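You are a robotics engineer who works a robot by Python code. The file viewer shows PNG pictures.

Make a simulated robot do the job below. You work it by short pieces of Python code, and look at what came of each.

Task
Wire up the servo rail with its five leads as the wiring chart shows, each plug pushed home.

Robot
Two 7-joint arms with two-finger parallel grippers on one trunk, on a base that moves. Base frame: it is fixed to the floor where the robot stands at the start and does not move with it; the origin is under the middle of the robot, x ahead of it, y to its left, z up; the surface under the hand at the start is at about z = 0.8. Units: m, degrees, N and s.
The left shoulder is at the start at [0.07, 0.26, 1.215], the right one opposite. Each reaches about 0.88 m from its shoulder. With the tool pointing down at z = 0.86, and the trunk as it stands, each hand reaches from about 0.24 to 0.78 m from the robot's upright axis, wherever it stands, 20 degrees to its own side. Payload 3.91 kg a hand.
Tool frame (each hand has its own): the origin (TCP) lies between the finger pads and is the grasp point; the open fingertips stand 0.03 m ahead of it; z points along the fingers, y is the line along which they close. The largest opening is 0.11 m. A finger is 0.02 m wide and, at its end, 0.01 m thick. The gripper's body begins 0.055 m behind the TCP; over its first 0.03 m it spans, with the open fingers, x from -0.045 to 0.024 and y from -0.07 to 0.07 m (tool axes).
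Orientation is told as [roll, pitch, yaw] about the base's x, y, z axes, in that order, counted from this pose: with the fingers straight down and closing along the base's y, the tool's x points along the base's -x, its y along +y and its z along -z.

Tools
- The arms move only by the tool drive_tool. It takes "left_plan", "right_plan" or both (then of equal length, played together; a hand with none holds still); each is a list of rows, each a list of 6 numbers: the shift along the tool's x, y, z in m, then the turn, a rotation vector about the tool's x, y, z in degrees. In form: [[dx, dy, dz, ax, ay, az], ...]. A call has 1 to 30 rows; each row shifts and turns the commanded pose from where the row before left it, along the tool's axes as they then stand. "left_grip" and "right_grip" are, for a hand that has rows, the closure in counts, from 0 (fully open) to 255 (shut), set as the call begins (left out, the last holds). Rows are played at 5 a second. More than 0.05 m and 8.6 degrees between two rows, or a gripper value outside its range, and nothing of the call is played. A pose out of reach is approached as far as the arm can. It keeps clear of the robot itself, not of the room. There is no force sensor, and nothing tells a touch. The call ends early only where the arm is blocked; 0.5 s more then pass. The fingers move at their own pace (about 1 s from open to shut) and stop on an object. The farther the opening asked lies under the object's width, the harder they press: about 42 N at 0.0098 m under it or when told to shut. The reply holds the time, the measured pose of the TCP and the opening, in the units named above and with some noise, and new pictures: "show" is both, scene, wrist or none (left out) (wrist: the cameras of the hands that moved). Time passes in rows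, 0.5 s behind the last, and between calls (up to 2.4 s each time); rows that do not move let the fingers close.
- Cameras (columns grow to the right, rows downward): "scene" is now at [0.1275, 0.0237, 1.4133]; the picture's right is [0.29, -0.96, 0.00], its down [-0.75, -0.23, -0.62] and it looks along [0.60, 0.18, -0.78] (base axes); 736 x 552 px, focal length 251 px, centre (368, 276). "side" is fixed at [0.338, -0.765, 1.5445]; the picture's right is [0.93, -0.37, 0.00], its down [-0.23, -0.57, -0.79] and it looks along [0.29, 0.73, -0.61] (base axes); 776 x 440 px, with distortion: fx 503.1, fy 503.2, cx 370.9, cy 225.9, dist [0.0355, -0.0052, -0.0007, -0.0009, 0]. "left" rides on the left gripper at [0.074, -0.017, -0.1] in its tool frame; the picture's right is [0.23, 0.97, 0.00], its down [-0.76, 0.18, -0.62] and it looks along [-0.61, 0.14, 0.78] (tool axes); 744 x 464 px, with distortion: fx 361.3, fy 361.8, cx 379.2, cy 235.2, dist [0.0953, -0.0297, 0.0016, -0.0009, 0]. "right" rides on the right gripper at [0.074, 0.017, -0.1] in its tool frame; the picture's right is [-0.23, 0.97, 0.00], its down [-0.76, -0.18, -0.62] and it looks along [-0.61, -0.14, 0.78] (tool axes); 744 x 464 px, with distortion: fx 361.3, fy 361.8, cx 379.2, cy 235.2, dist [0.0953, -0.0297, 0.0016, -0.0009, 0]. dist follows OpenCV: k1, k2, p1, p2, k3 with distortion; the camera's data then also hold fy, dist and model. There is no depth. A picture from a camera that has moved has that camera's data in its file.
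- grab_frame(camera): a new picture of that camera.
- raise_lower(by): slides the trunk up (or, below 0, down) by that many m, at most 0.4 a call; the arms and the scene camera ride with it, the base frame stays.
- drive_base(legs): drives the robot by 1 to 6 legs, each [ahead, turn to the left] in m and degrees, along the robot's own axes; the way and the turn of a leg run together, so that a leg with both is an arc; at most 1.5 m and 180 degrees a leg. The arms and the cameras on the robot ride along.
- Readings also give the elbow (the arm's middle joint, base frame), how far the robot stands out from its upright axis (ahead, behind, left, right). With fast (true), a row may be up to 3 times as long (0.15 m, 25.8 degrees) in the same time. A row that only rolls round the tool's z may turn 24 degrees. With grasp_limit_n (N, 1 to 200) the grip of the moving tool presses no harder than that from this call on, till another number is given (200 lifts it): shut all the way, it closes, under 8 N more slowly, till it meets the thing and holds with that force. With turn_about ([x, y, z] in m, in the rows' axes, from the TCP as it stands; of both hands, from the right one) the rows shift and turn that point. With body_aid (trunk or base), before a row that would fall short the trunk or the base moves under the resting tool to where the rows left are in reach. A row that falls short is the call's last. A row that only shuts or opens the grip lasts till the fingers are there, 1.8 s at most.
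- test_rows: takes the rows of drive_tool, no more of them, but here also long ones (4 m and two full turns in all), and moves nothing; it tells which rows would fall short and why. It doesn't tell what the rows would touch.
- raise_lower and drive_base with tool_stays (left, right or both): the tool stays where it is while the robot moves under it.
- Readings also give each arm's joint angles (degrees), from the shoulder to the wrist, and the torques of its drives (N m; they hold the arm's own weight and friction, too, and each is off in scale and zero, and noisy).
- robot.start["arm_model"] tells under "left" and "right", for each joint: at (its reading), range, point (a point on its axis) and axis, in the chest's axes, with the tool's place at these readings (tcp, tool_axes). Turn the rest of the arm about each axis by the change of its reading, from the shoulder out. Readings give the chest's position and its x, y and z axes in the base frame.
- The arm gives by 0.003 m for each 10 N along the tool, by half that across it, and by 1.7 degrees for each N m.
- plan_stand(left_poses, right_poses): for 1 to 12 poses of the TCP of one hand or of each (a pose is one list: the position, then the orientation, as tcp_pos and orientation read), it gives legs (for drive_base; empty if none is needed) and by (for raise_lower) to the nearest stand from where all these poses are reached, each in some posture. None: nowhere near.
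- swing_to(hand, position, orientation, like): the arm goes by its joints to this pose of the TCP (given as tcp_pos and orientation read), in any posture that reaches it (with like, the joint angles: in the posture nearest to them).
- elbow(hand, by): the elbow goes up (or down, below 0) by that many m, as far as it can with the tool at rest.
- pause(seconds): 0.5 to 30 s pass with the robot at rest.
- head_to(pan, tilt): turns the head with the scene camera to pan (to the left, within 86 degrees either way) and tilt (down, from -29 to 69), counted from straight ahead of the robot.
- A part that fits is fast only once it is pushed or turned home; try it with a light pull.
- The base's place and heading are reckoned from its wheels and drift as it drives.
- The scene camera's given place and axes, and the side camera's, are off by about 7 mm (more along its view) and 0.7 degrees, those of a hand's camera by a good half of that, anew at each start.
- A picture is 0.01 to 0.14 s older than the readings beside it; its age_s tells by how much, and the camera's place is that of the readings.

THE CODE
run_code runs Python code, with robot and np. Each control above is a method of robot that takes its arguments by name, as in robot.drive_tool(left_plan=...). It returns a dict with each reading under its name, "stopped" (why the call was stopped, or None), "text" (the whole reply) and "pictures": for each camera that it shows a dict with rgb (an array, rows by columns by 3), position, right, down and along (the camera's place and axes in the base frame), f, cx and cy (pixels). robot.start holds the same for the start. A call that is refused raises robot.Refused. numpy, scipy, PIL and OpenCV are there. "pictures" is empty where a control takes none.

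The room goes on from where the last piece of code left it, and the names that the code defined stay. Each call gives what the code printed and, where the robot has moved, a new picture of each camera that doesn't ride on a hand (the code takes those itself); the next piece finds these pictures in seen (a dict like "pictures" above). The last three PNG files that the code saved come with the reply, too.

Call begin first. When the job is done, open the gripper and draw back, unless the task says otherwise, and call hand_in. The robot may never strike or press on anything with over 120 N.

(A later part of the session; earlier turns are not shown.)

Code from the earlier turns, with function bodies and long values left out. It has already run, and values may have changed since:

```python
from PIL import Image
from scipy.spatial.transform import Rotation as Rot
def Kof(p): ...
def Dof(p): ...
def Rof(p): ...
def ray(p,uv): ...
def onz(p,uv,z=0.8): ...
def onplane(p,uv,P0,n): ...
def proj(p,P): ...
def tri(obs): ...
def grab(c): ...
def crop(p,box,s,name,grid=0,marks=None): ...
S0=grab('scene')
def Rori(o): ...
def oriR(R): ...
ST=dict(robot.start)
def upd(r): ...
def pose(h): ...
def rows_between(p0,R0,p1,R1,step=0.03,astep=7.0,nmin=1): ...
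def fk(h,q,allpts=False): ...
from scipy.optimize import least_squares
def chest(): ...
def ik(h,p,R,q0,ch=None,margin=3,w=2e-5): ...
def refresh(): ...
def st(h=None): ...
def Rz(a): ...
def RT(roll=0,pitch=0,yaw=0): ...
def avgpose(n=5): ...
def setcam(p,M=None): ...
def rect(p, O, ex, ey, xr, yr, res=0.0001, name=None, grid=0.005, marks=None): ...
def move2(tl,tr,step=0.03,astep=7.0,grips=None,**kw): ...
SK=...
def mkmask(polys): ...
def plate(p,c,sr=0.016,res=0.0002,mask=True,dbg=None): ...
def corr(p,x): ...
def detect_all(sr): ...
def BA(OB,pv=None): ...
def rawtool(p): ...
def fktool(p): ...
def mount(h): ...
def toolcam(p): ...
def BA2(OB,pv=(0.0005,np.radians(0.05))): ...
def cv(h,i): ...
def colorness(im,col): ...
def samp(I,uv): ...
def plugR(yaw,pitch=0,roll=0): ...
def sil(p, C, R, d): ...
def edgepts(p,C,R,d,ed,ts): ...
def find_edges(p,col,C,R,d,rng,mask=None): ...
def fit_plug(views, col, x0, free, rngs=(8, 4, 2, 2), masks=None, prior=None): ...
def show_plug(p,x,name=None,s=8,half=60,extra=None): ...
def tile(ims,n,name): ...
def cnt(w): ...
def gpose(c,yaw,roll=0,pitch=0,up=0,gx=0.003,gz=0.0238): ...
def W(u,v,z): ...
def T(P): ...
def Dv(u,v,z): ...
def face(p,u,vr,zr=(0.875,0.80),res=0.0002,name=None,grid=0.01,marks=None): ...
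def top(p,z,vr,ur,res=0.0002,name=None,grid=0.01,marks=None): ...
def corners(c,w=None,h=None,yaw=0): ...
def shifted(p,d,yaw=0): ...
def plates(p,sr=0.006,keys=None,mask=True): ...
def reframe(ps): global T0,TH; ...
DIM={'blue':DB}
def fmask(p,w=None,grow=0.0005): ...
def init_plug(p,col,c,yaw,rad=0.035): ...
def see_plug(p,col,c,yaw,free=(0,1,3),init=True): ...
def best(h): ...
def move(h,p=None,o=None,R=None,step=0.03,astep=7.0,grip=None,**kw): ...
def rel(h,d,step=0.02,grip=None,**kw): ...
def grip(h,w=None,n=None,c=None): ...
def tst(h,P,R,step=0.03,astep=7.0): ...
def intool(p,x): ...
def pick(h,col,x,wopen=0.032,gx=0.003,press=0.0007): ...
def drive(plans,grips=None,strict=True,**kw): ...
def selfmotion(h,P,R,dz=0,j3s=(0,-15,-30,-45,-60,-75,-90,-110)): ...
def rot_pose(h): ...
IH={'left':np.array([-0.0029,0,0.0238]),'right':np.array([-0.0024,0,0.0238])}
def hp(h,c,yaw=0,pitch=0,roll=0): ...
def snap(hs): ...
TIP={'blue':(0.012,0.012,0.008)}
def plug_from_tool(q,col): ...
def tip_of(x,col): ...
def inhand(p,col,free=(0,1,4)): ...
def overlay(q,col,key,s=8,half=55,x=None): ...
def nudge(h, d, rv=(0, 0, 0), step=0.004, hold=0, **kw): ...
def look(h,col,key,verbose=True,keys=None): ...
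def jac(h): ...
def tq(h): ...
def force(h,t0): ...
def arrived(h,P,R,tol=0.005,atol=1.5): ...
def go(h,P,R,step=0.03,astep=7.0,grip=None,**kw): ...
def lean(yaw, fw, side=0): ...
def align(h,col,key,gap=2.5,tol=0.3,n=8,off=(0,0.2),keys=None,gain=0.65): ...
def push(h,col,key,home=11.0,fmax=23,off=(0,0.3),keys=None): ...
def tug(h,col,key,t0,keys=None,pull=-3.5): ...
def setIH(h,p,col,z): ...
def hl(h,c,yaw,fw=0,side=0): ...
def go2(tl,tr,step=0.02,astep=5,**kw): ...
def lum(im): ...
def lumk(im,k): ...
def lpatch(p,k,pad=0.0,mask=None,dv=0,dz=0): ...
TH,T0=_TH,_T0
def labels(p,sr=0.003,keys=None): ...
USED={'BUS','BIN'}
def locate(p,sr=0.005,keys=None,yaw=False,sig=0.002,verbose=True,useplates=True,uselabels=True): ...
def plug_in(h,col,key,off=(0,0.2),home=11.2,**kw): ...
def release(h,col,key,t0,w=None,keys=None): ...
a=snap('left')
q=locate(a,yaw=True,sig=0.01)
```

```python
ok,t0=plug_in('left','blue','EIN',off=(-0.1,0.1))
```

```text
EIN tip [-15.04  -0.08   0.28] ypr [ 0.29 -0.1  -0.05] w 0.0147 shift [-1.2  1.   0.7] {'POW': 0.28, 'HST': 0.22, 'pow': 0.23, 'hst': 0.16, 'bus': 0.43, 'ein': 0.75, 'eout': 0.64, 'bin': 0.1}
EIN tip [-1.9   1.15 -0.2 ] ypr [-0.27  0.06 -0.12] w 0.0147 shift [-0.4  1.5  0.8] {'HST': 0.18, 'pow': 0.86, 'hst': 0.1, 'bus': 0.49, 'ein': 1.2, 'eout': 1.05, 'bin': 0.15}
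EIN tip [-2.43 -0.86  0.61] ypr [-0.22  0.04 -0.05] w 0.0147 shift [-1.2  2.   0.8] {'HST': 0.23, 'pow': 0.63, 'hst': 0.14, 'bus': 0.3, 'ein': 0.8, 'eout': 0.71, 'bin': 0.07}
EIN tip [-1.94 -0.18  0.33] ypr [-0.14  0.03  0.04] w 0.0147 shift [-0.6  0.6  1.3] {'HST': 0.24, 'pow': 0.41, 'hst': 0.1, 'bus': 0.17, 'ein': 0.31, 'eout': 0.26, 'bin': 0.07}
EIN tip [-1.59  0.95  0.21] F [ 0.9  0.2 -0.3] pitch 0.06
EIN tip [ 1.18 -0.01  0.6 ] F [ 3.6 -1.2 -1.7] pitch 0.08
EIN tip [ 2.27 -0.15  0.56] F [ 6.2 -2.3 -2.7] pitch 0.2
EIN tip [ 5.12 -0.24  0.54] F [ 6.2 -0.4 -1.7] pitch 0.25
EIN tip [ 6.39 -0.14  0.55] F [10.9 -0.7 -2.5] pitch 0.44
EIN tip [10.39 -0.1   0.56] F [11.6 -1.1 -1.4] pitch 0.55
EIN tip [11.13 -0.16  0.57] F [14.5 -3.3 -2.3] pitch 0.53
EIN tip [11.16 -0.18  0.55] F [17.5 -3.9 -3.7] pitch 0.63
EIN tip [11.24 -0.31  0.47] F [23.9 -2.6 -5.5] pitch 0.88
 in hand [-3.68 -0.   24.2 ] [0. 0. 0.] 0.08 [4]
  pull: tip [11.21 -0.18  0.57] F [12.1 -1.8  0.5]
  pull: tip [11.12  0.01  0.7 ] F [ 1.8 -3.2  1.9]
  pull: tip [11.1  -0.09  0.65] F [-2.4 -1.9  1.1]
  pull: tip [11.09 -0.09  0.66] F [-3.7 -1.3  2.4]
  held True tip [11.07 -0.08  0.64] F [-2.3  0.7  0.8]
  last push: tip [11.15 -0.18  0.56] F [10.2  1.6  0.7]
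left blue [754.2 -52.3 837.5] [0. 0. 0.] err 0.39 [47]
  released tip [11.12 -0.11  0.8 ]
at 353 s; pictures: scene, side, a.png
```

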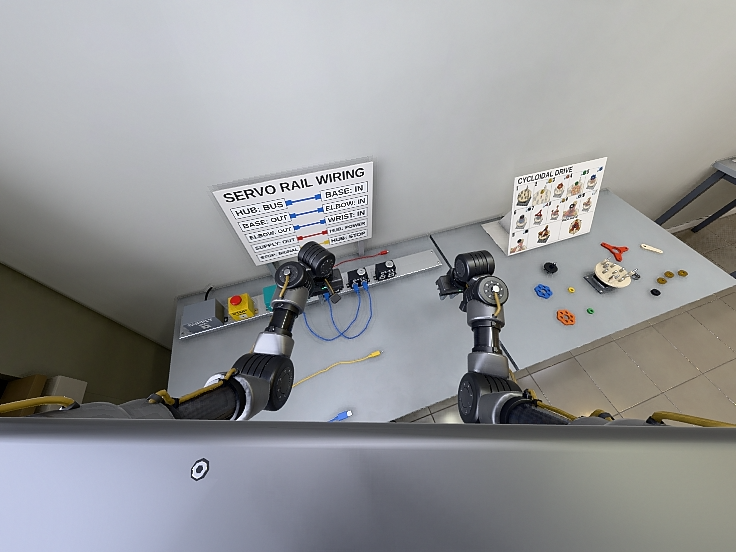

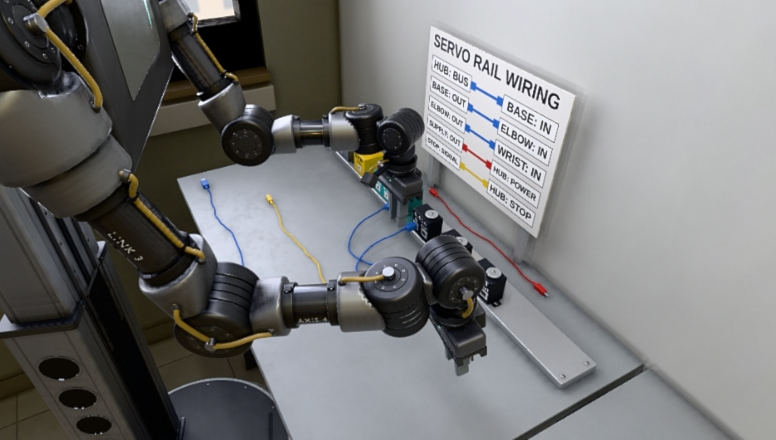

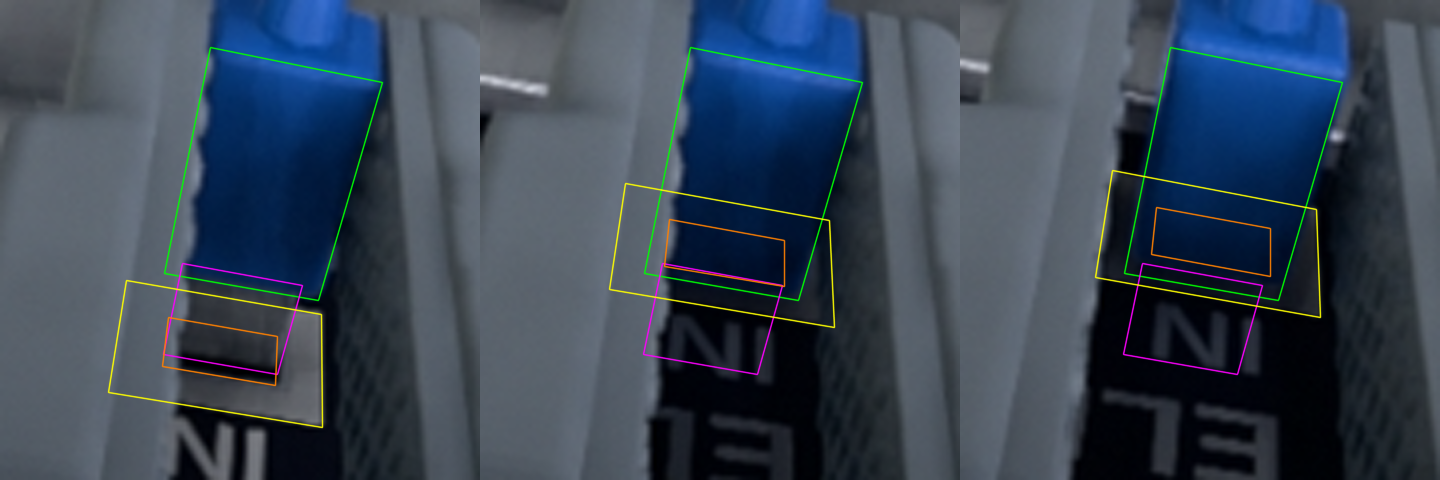

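```python
def chest_at(u,v,hd,z): return W(u,v,0)*[1,1,0]+[0,0,z],Rz(TH+hd)
print(T([*ST['robot x, y, heading'][:2],0]),ST['robot x, y, heading'][2]-TH,chest()[0])
for u,hd in((0.02,28),(0.02,34),(0.06,32),(-0.03,28)):
    ch=chest_at(u,0,hd,1.42)
    for h,c,y,j7 in(('left',[0.395,0.39,0.8066],90,80),('right',[0.39,-0.009,0.8066],-90,100)):
        q,e=ik(h,*gpose(c,y),np.array([0,0,-10,90,0,-90,j7]),ch);print(u,hd,h,q.round(0),round(e,3))
```

```text
[0.1767 0.0037 0.0004] -19.169253606718023 [0.1775 0.0207 1.3949]
0.02 28 left [ 18.  -3. -11.  69.  -3. -87.  76.] 0.0
0.02 28 right [-10.   5. -22. 103.  14. -92. 126.] 0.0
0.02 34 left [ 22.  -7. -17.  61.  -3. -84.  76.] 0.0
0.02 34 right [-15.   5. -16. 106.  16. -91. 125.] 0.0
0.06 32 left [ 14.  -3. -14.  73.  -4. -88.  76.] 0.0
0.06 32 right [-16.   8. -26. 108.  17. -90. 132.] 0.0
-0.03 28 left [ 26.  -6. -12.  54.  -2. -81.  77.] 0.0
-0.03 28 right [ -5.   2. -15.  97.  13. -92. 120.] 0.0
at 353 s; pictures: none, as the robot has not moved
```

```python
def RB(x,y,z):
    X,Y,hd=ST['robot x, y, heading'];return np.array([X,Y,0])+Rz(hd)@[x,y,z]
def hdT(): return ST['robot x, y, heading'][2]-TH
def park(hs=('left','right'),z=0.93):
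    for h in hs:
        s=1 if h=='left' else -1
        go(h,RB(0.46,0.21*s,z),Rz(hdT())@lean(0,22),step=0.025,astep=5)
go('left',W(0.69,0.03,0.91),lean(0,12),step=0.02)
r=upd(robot.raise_lower(by=0.04))
park();st()
r=upd(robot.drive_base(legs=[[0,-hdT()],[-0.157,0],[0,28]]));print(ST['robot x, y, heading'],hdT(),T([*ST['robot x, y, heading'][:2],0]));st()
```

```text
left [0.6705, 0.1303, 0.9299] [0.3, -21.6, -12.1] w 0.022 q [1.9, 6.4, -5.1, 106.7, -47.8, -84.7, 55.0] el [0.353, 0.2887, 1.0528]
right [0.5796, -0.2819, 0.9305] [-0.2, -22.0, -12.4] w 0.0218 q [-0.8, 6.6, -12.2, 108.3, -12.9, -84.7, 26.4] el [0.2078, -0.2884, 1.0543]
[0.0181, 0.002, 35.5] 28.73074639328198 [0.0176 0.0011 0.0004]
left [0.2685, 0.4417, 0.9309] [0.2, -21.7, 36.0] w 0.022 q [1.9, 6.3, -4.9, 106.8, -47.8, -84.8, 54.8] el [-0.0591, 0.3113, 1.0566]
right [0.5162, 0.0989, 0.9299] [0.1, -21.8, 35.9] w 0.0218 q [-0.8, 6.3, -11.8, 108.3, -13.0, -84.7, 26.0] el [0.2712, -0.1824, 1.056]
at 362 s; pictures: scene, side
```

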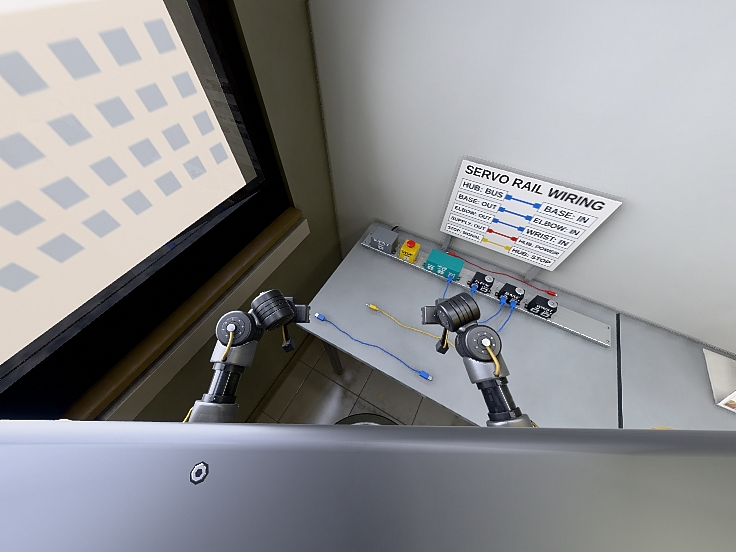

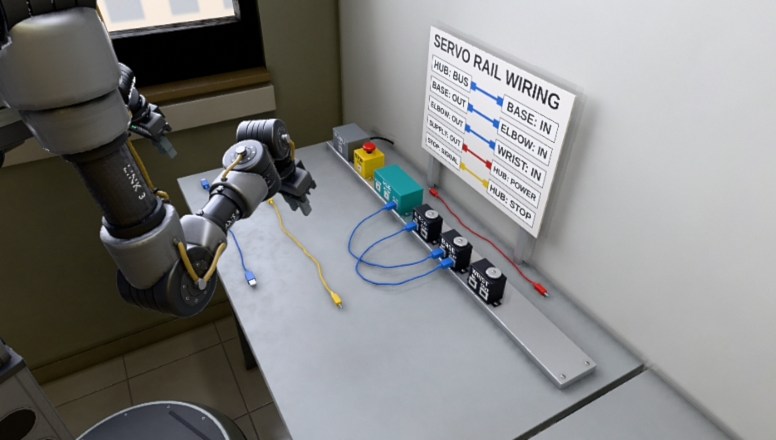

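```python
go('left',*gpose([0.395,0.39,0.8066],90,up=0.045),step=0.02,astep=5,grip=cnt(0.04))
go('right',W(0.45,0.0,0.90),lean(-30,8),step=0.02,astep=5,grip=cnt(0.04))
go('right',*gpose([0.39,-0.009,0.8066],-90,up=0.045),step=0.02,astep=5)
a,b=snap(['left','right']);st()
xl=see_plug(a,'blue',[0.395,0.39,0.8066],90);xr=see_plug(b,'blue',[0.39,-0.009,0.8066],-90)
tile([a['rgb'],b['rgb'],show_plug(a,xl,s=3,extra=TIP['blue']),show_plug(b,xr,s=3,extra=TIP['blue'])],2,'a')
```

```text
left [0.3462, 0.4294, 0.8744] [0.0, -0.1, 96.7] w 0.0396 q [17.5, -3.6, -8.9, 75.0, -15.6, -92.9, 86.4] el [0.0567, 0.3161, 1.0819]
right [0.3868, 0.0406, 0.8776] [0.2, -0.1, -82.7] w 0.0397 q [-6.9, 11.1, -33.7, 109.5, 34.1, -99.0, 119.5] el [0.2462, -0.2246, 1.0551]
left blue [391.7 390.6 806.6] [90.2  0.   0. ] err 0.17 [82]
right blue [389.4  -3.8 806.6] [-90.   0.   0.] err 0.12 [84]
at 372 s; pictures: scene, side, a.png
```

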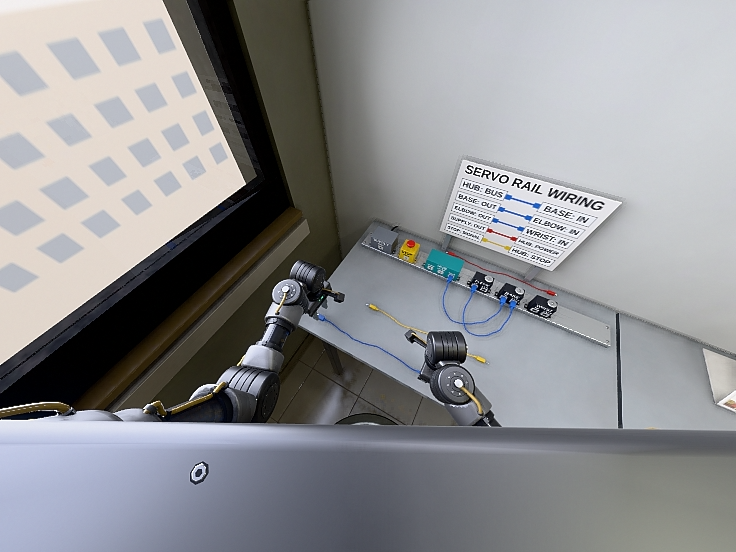

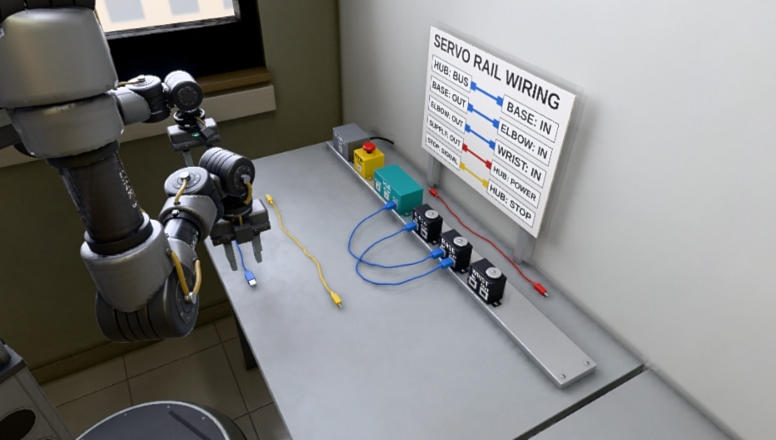

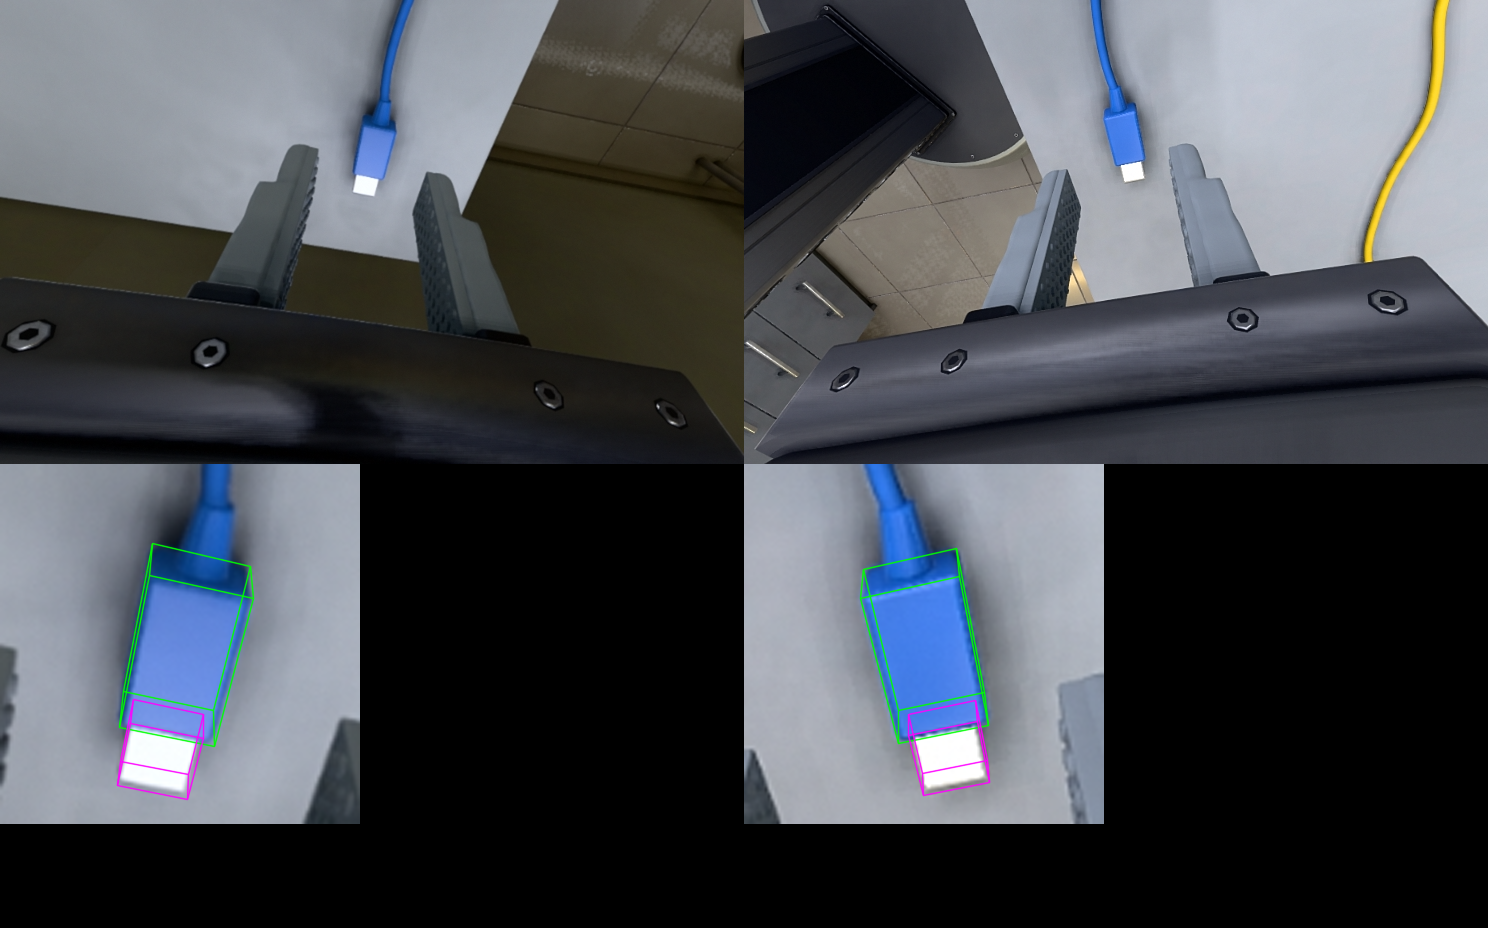

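```python
xl,PL=pick('left','blue',xl,press=0.0012)
xr,PR=pick('right','blue',xr,press=0.0012)
setIH('left',PL[3],'blue',0.0245);setIH('right',PR[3],'blue',0.0244)
tile([overlay(PL[3],'blue',None,5,60),overlay(PR[3],'blue',None,5,60)],2,'a')
assert 0.014<PL[3]['w']<0.0155 and 0.014<PR[3]['w']<0.0155
go2(hl('left',[0.392,0.385,0.885],90,5),hl('right',[0.39,0.0,0.885],-90,5),step=0.015)
print([T(onz(S0,uv,0)).round(2) for uv in((478,428),(500,433),(300,391))])
```

```text
left blue [391.1 391.4 806.6] [90.3  0.   0. ] err 0.1 [83]
left blue [391.  389.9 806.6] [90.8  0.   0. ] err 0.27 [83]
 in tool [-0.0028  0.0009  0.0268] [0.0668 0.0178 0.3358]
left blue [391.  391.1 806.6] [90.7  0.   0. ] err 0.28 [83]
 in tool [-0.0034  0.0008  0.0233] [0.1553 0.0324 0.2252] tcp [0.3918 0.3877 0.8299]
left blue [390.7 392.7 804.5] [90.  0.  0.] err 0.09 [83]
 in tool, z free [-0.005   0.0011  0.0255] [ 0.1548  0.0345 -0.5403]
 width 0.0147 tcp [0.3913 0.3875 0.8305]
right blue [390.1  -3.8 806.6] [-90.5   0.    0. ] err 0.25 [83]
right blue [390.1  -2.9 806.6] [-90.6   0.    0. ] err 0.24 [83]
 in tool [-0.0034  0.0007  0.0264] [0.2689 0.0714 0.088 ]
right blue [390.7  -3.1 806.6] [-90.5   0.    0. ] err 0.23 [83]
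 in tool [-0.0039  0.0005  0.0243] [-0.0422 -0.0434  0.2948] tcp [0.3902 0.0008 0.8309]
right blue [390.1  -5.3 803.6] [-89.6   0.    0. ] err 0.09 [83]
 in tool, z free [-0.0061 -0.0001  0.0273] [-0.0428 -0.0428  1.1361]
 width 0.0146 tcp [0.3898 0.0006 0.831 ]
left IH [-4.5594  0.     24.5   ] 0.06924592882877256 [15]
right IH [-3.9848  0.     24.4   ] 0.05366065174683632 [9]
[array([ 0.4 , -0.48,  0.  ]), array([ 0.4 , -0.59,  0.  ]), array([0.41, 0.43, 0.  ])]
at 385 s; pictures: scene, side, a.png
```

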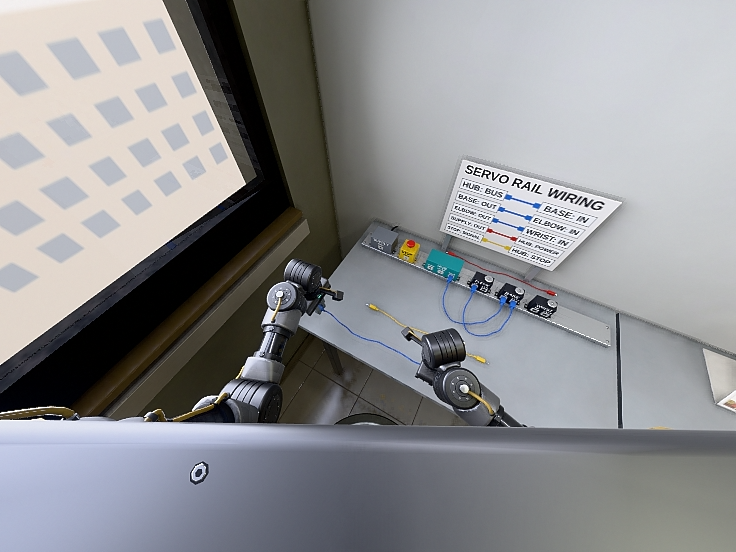

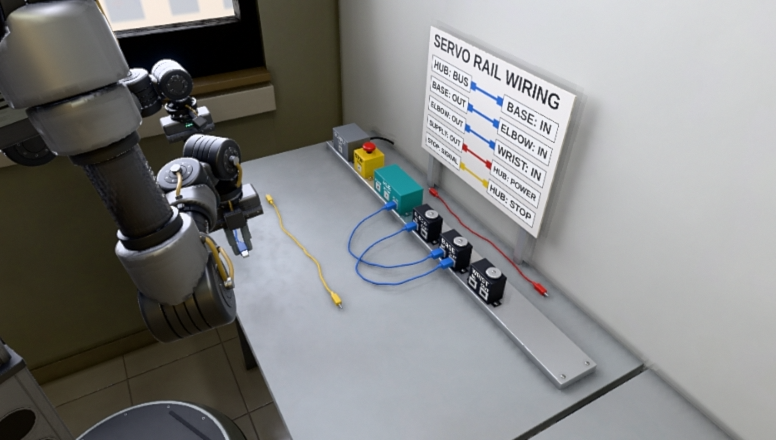

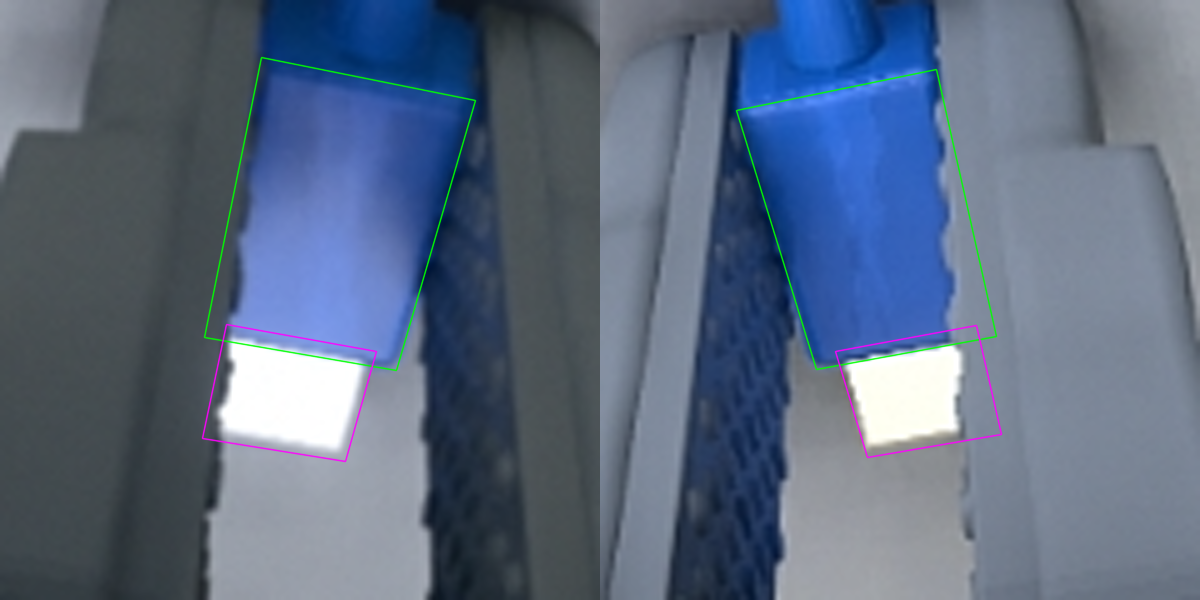

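```python
def hb(h,xyz,yaw,fw=5):
    R=Rz(hdT())@lean(yaw,fw);return RB(*xyz)-R@IH[h],R
go2(hb('left',(0.40,0.19,0.90),85,10),hb('right',(0.40,-0.19,0.90),-85,10))
b0=T([*ST['robot x, y, heading'][:2],0]);dd=np.array([0.20,-0.085])-b0[:2];an=np.degrees(np.arctan2(dd[1],dd[0]))
r=upd(robot.drive_base(legs=[[0,an-hdT()],[float(np.linalg.norm(dd)),0],[0,-10.5-an]]));print(hdT(),T([*ST['robot x, y, heading'][:2],0]));st()
for h in('left','right'): print(T(pose(h)[0]))
```

```text
-11.069253606718021 [ 0.2063 -0.0899  0.0004]
left [0.6198, 0.0895, 0.9252] [-9.8, -0.7, 80.1] w 0.0147 q [-5.0, 1.9, -12.4, 112.7, -9.1, -97.9, 106.0] el [0.2978, 0.1929, 1.0509]
right [0.5909, -0.283, 0.9224] [9.9, -0.8, -90.0] w 0.0145 q [-1.0, 10.7, -30.2, 111.8, 27.4, -97.8, 89.9] el [0.2799, -0.3887, 1.056]
[0.6254 0.0171 0.9256]
[ 0.5528 -0.3494  0.9228]
at 393 s; pictures: scene, side
```

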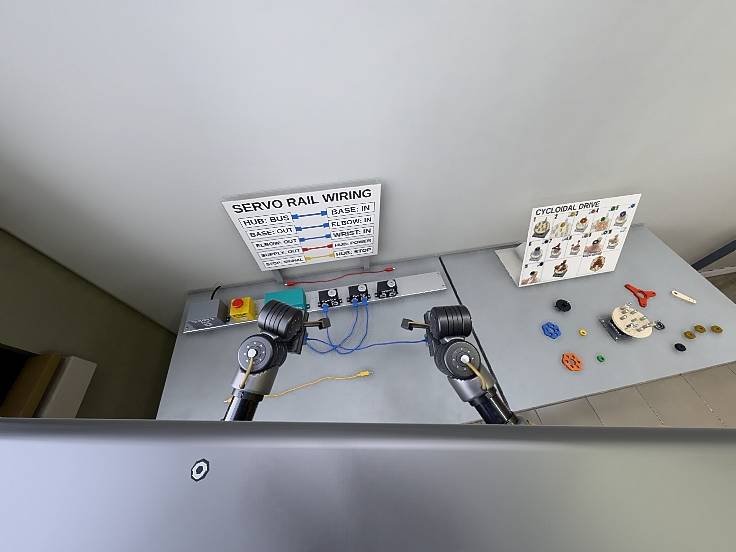

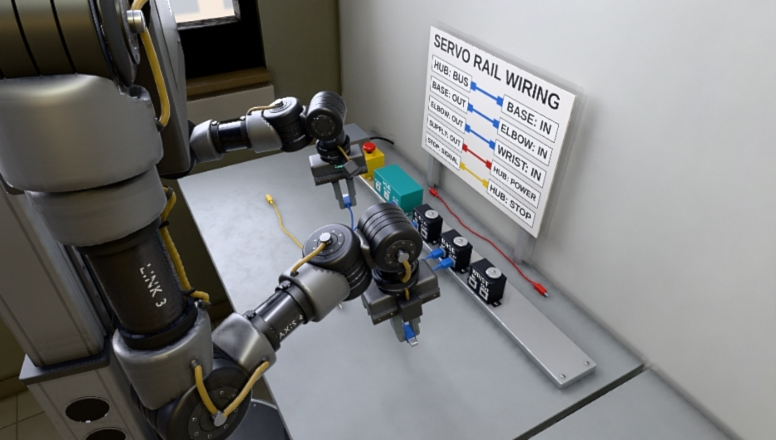

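```python
go2(hl('left',[0.68,-0.03,0.89],50,8),hl('right',[0.66,-0.35,0.885],-50,8))
go2(hl('left',[0.71,-0.075,0.88],5,4),hl('right',[0.70,-0.335,0.865],-8,3))
r=upd(robot.raise_lower(by=-0.035,tool_stays='both'));st()
a,b=snap(['left','right']);tile([a['rgb'],b['rgb']],2,'a')
for p in(a,b): locate(p,0.014,yaw=True,sig=0.03,uselabels=False)
```

```text
left [0.7098, 0.0053, 0.9066] [-0.4, -4.0, 11.7] w 0.0147 q [14.6, -8.4, -8.8, 88.5, -34.8, -102.7, 60.5] el [0.4204, 0.1168, 1.0501]
right [0.7308, -0.2524, 0.8901] [0.4, -2.8, -0.8] w 0.0145 q [18.9, -4.9, -11.2, 80.8, -7.6, -97.4, 16.1] el [0.4163, -0.3026, 1.0536]
left shift(uvz mm) [-0.07  0.38 -0.33] yaw 0.06 {'POW': 0.19, 'HST': 0.27}
right shift(uvz mm) [ 0.79  0.75 -0.42] yaw 0.31 {'WIN': 0.09, 'WOUT': 0.08}
at 400 s; pictures: scene, side, a.png
```

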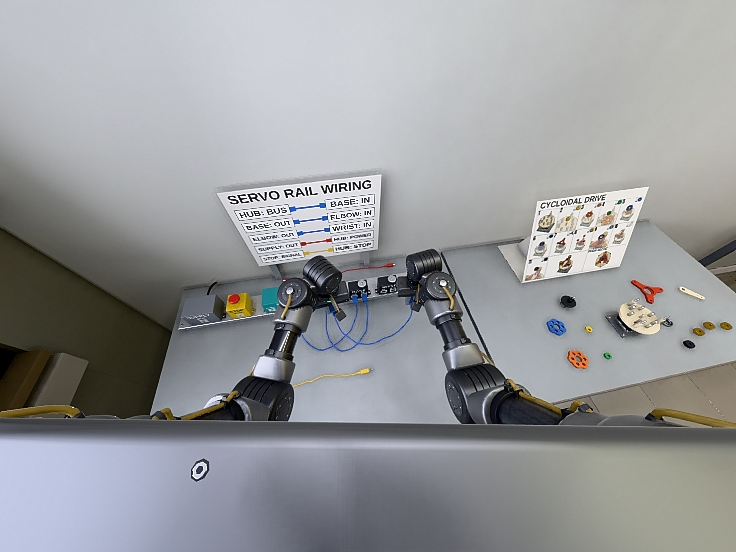

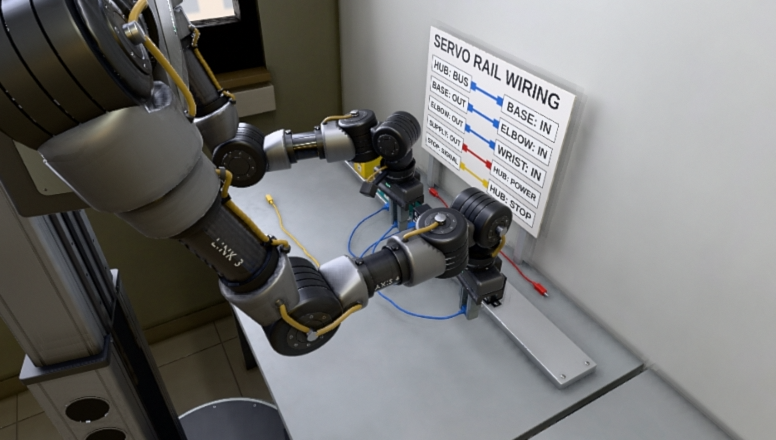

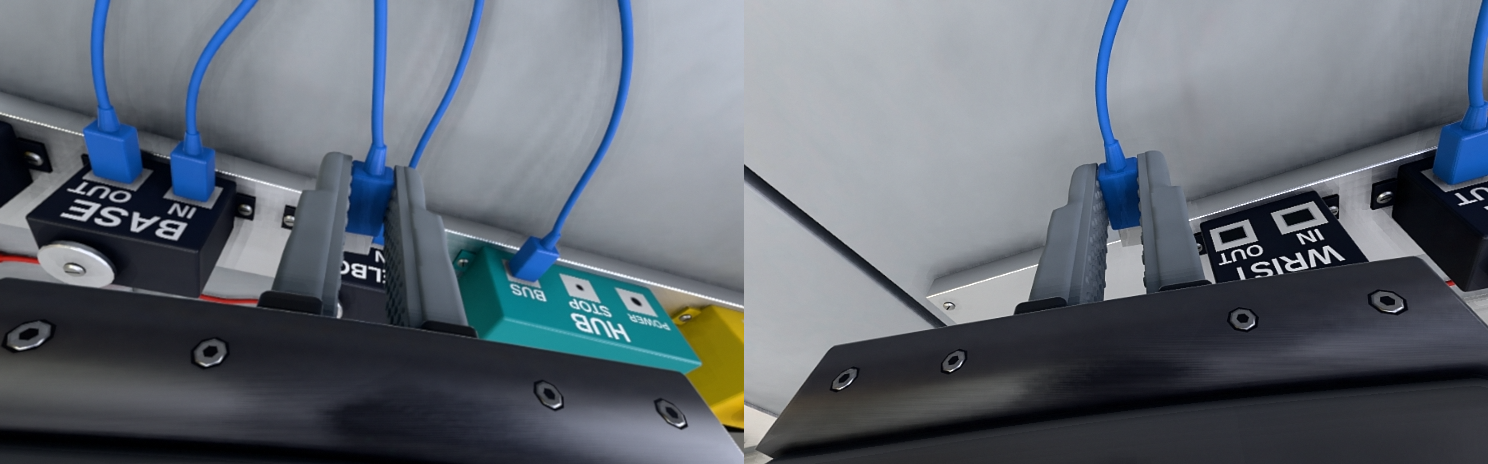

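```python
go('left',*hp('left',[0.73,SK['EOUT'][1],0.858]),step=0.01)
go('left',*hp('left',[0.732,SK['EOUT'][1],0.838]),step=0.006)
a=snap('left');inhand(a,'blue',(0,4));Image.fromarray(a['rgb']).save('b.png')
ok,t0=plug_in('left','blue','EOUT',off=(-0.15,0.2))
```

```text
in hand [-4.57 -0.   24.5 ] [-0.  -0.7  0. ] 0.08 [15]
EOUT tip [-11.56  -1.87   1.92] ypr [-0.17  0.33  0.05] w 0.0147 shift [ 0.4 -0.3  0.1] {'HST': 0.21, 'hst': 0.18, 'bus': 0.6, 'eout': 1.28, 'bin': 0.56, 'bout': 0.3}
EOUT tip [-3.63 -1.04  0.67] ypr [ 0.03 -0.17  0.2 ] w 0.0147 shift [-0.2 -0.8  0.4] {'HST': 0.26, 'hst': 0.18, 'bus': 0.08, 'eout': 0.09, 'bin': 0.02, 'bout': 0.09}
EOUT tip [-1.96 -0.55  0.66] ypr [-0.03 -0.1   0.11] w 0.0147 shift [ 0.5 -0.4  0.8] {'HST': 0.35, 'hst': 0.19, 'bus': 0.17, 'eout': 0.39, 'bin': 0.16, 'bout': 0.16}
EOUT tip [-1.77 -0.47 -0.49] ypr [-0.05 -0.19  0.06] w 0.0147 shift [-0.5 -0.6  0.5] {'hst': 0.38, 'bus': 0.24, 'eout': 0.56, 'bin': 0.2, 'bout': 0.28}
EOUT tip [-2.83 -0.12  0.43] ypr [-0.14 -0.23 -0.02] w 0.0147 shift [-0.3  0.3  1.8] {'HST': 0.25, 'hst': 0.21, 'bus': 0.56, 'eout': 1.12, 'bin': 0.29, 'bout': 0.73}
EOUT tip [-0.62  0.49 -0.05] F [ 1.9 -0.2 -0.3] pitch -0.14
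EOUT tip [ 1.17 -0.    0.47] F [ 3.3 -1.4 -0.2] pitch -0.19
EOUT tip [ 3.94 -0.19  0.34] F [ 4.4 -2.1 -1.3] pitch 0.04
EOUT tip [ 5.45 -0.11  0.41] F [ 7.3 -2.6 -1.6] pitch 0.05
EOUT tip [6.02 0.01 0.49] F [ 9.4 -2.8 -2.4] pitch 0.13
EOUT tip [ 9.09 -0.04  0.48] F [10.4 -1.8  0.5] pitch 0.33
EOUT tip [11.3  -0.11  0.35] F [13.7 -2.1 -1.3] pitch 0.48
EOUT tip [11.33 -0.1   0.37] F [20.2 -4.5 -2.6] pitch 0.63
EOUT tip [11.41 -0.15  0.3 ] F [24.9 -1.7 -3.3] pitch 0.76
 in hand [-4.62  0.   24.5 ] [0. 0. 0.] 0.37 [9]
  pull: tip [11.31 -0.03  0.46] F [11.7 -0.8 -1.1]
  pull: tip [11.39 -0.16  0.36] F [ 2.4 -0.8  0. ]
  pull: tip [11.35 -0.14  0.4 ] F [-3.4  0.9  1. ]
  pull: tip [11.35 -0.14  0.4 ] F [-2.7  0.9  1.1]
  pull: tip [11.22 -0.05  0.45] F [-5.6  1.5  1.6]
  held True tip [11.27 -0.09  0.4 ] F [-1.  -0.1 -0.7]
  last push: tip [11.22 -0.04  0.43] F [ 7.1 -1.8 -0.4]
left blue [754.2 -86.  837.2] [0. 0. 0.] err 0.3 [68]
  released tip [11.11 -0.01  0.48]
at 436 s; pictures: scene, side, b.png, a.png
```

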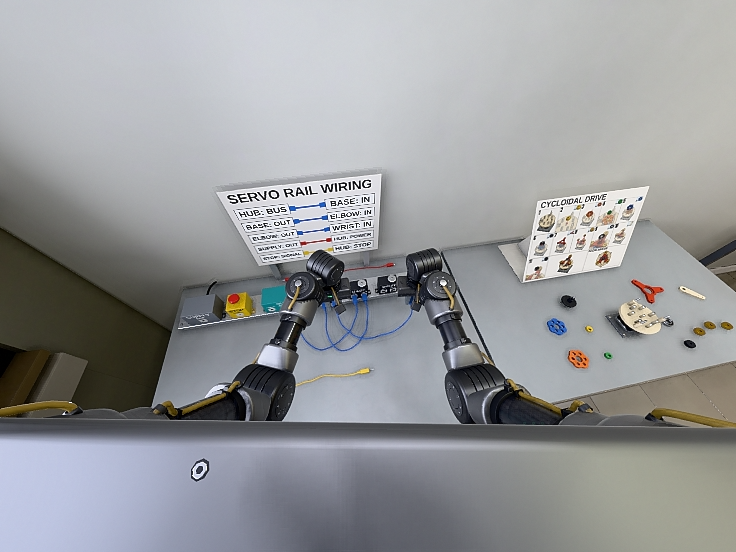

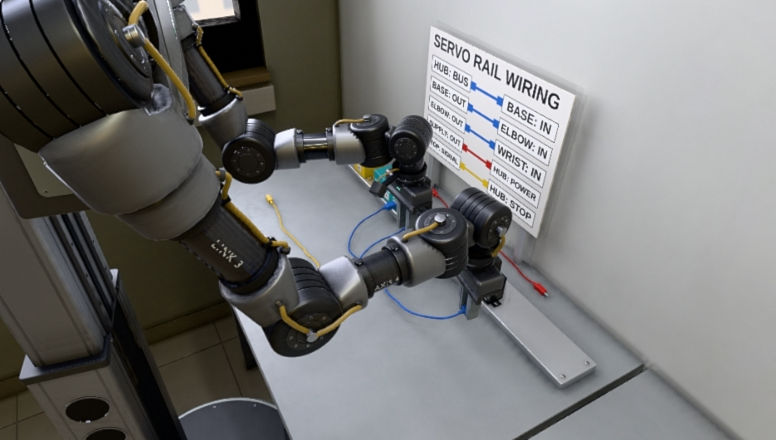

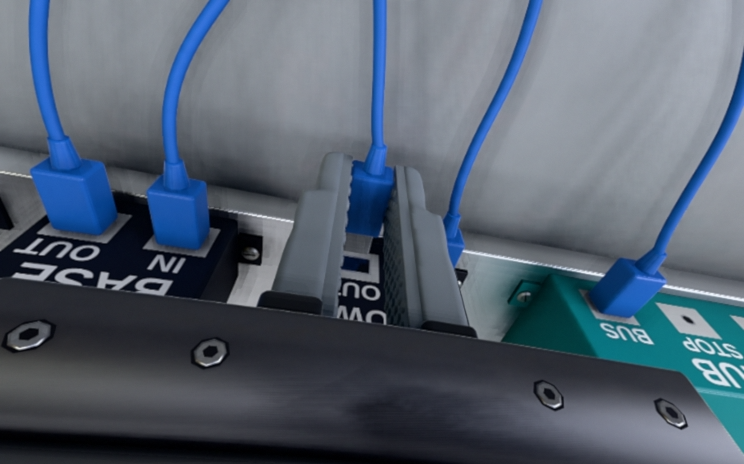

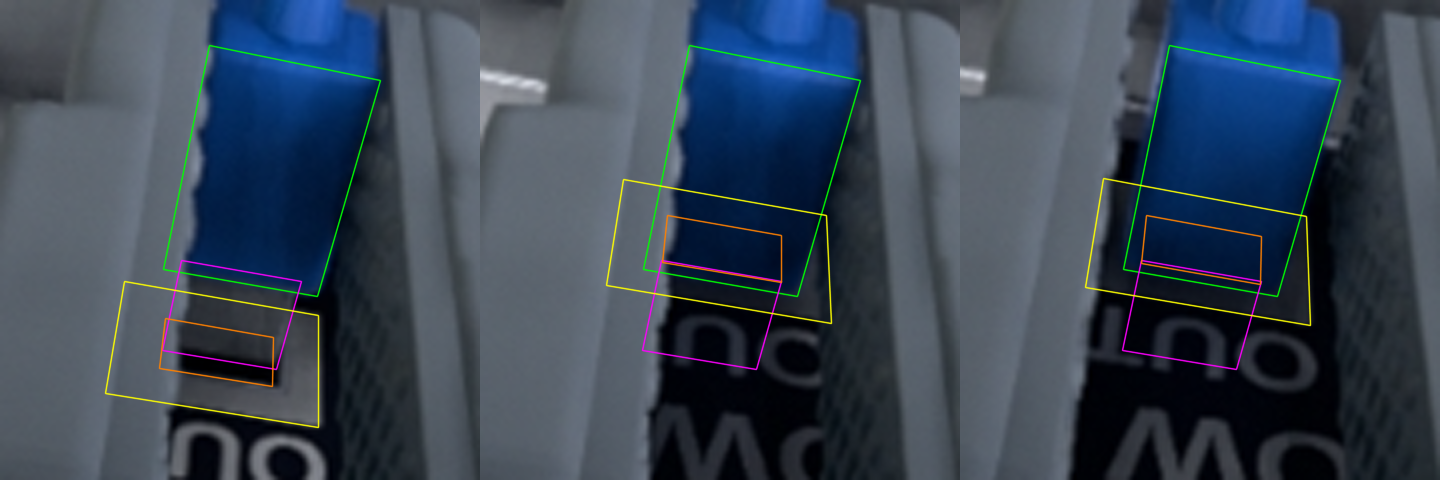

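```python
def shifted(p,d,rv=(0,0,0)):
    q=dict(p);P,R=p['tool'];q['tool']=(P+d,Rot.from_rotvec(np.radians(rv)).as_matrix()@R);return setcam(q,mount(p['hand']))
def locate(p,sr=0.005,keys=None,yaw=False,sig=0.002,verbose=True,useplates=True,uselabels=True):
    ob=plates(p,sr,[k for k in (keys or SK) if k not in USED]) if useplates else {}
    q=p;y0=np.zeros(6)
    for it in range(2):
        lb=labels(q,0.004 if it==0 else 0.002,keys) if uselabels else {}
        if not ob and not lb: print('nothing to locate by');return None
        def f(y):
            q=shifted(p,y[:3]/1000,y[3:])
            return np.concatenate([(proj(q,corners(SK[k]))-uv).ravel()/0.35 for k,uv in ob.items()]+[(proj(q,W(*c))-uv)/(0.2/min(1,fr)) for k,(c,uv,s_,fr) in lb.items()]+[y[:3]/1000/sig,y[3:]/[0.12,0.12,2 if yaw else 0.2]])
        s=least_squares(f,y0);s=least_squares(f,s.x,loss='cauchy',f_scale=3);y0=s.x;q=shifted(p,s.x[:3]/1000,s.x[3:])
    res={k:round(float(np.sqrt(((proj(q,corners(SK[k]))-uv)**2).mean())),2) for k,uv in ob.items()}
    res.update({k.lower():round(float(np.linalg.norm(proj(q,W(*c))-uv)),2) for k,(c,uv,s_,fr) in lb.items()})
    if verbose: print(p['hand'],'shift(uvz mm)',(Rz(TH).T@s.x[:3]).round(2),'rot',s.x[3:].round(2),res)
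    q['d']=s.x[:3]/1000;q['dyaw']=s.x[5];q['res']=res
    return q
go('left',W(0.69,0.06,0.91),lean(0,12),step=0.02)
go('right',*hp('right',[0.722,SK['WIN'][1],0.855]),step=0.012)
go('right',*hp('right',[0.731,SK['WIN'][1],0.838]),step=0.006)
b=snap('right');q=locate(b);inhand(b,'blue',(0,4));st('right')
tile([overlay(q,'blue','WIN',4,60),b['rgb']],2,'a')
```

```text
right shift(uvz mm) [ 1.09  0.97 -0.28] rot [-0.01 -0.   -0.01] {'bin': 0.02, 'bout': 0.03}
 in hand [-3.95 -0.   24.4 ] [-0.  -3.8  0. ] 0.08 [13]
right [0.7533, -0.1742, 0.8616] [0.1, -0.1, 6.6] w 0.0145 q [26.4, -9.8, -18.7, 62.5, -7.4, -90.5, 17.2] el [0.4581, -0.2745, 1.082]
at 441 s; pictures: scene, side, a.png
```

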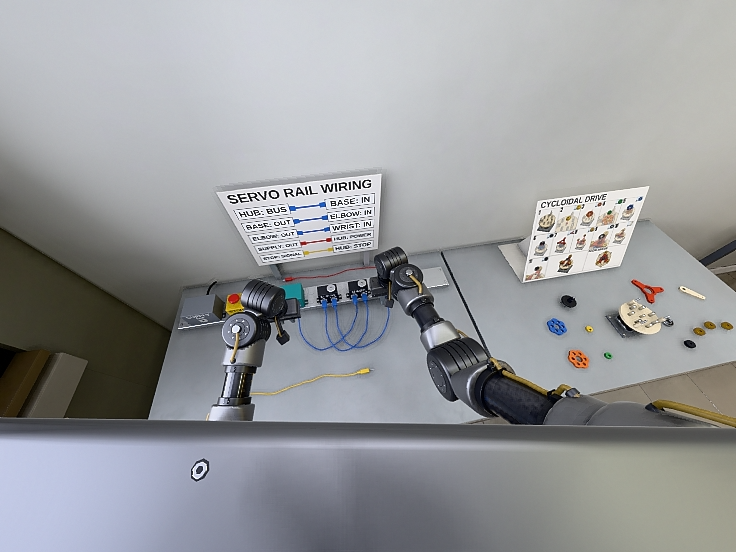

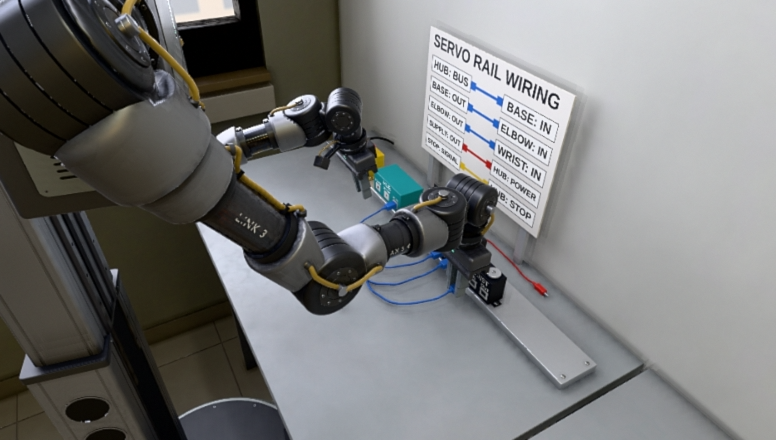

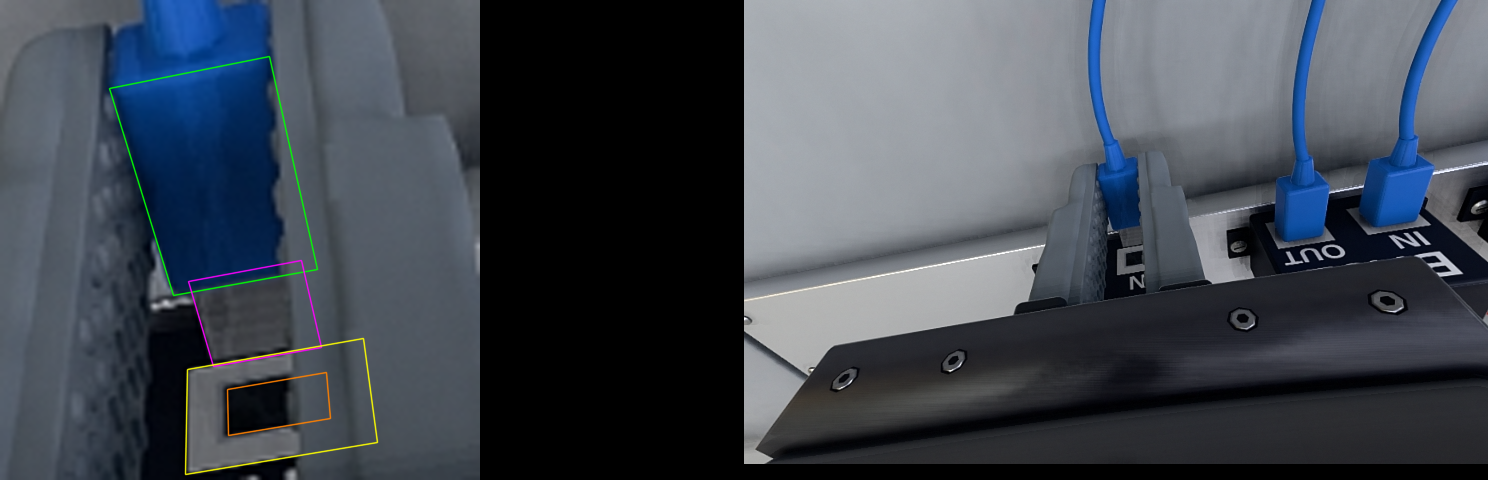

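```python
inhand(PR[3],'blue',(0,4))
ims=[crop(p,(345,125,410,260),6,None,grid=10) for p in(PR[3],b)]
for p in(PR[3],b):
    I=colorness(p['rgb'],'blue');q_=toolcam(p)
    r_=rect(q_,[0,0,0.0244],[0,1,0],[-1,0,0],(-0.012,0.012),(-0.025,0.04),res=0.00008,grid=0.005);ims.append(r_)
tile(ims,4,'a')
```

```text
in hand [-3.97  1.   24.4 ] [-0.  -0.4  0. ] 0.09 [11]
at 441 s; pictures: a.png
```

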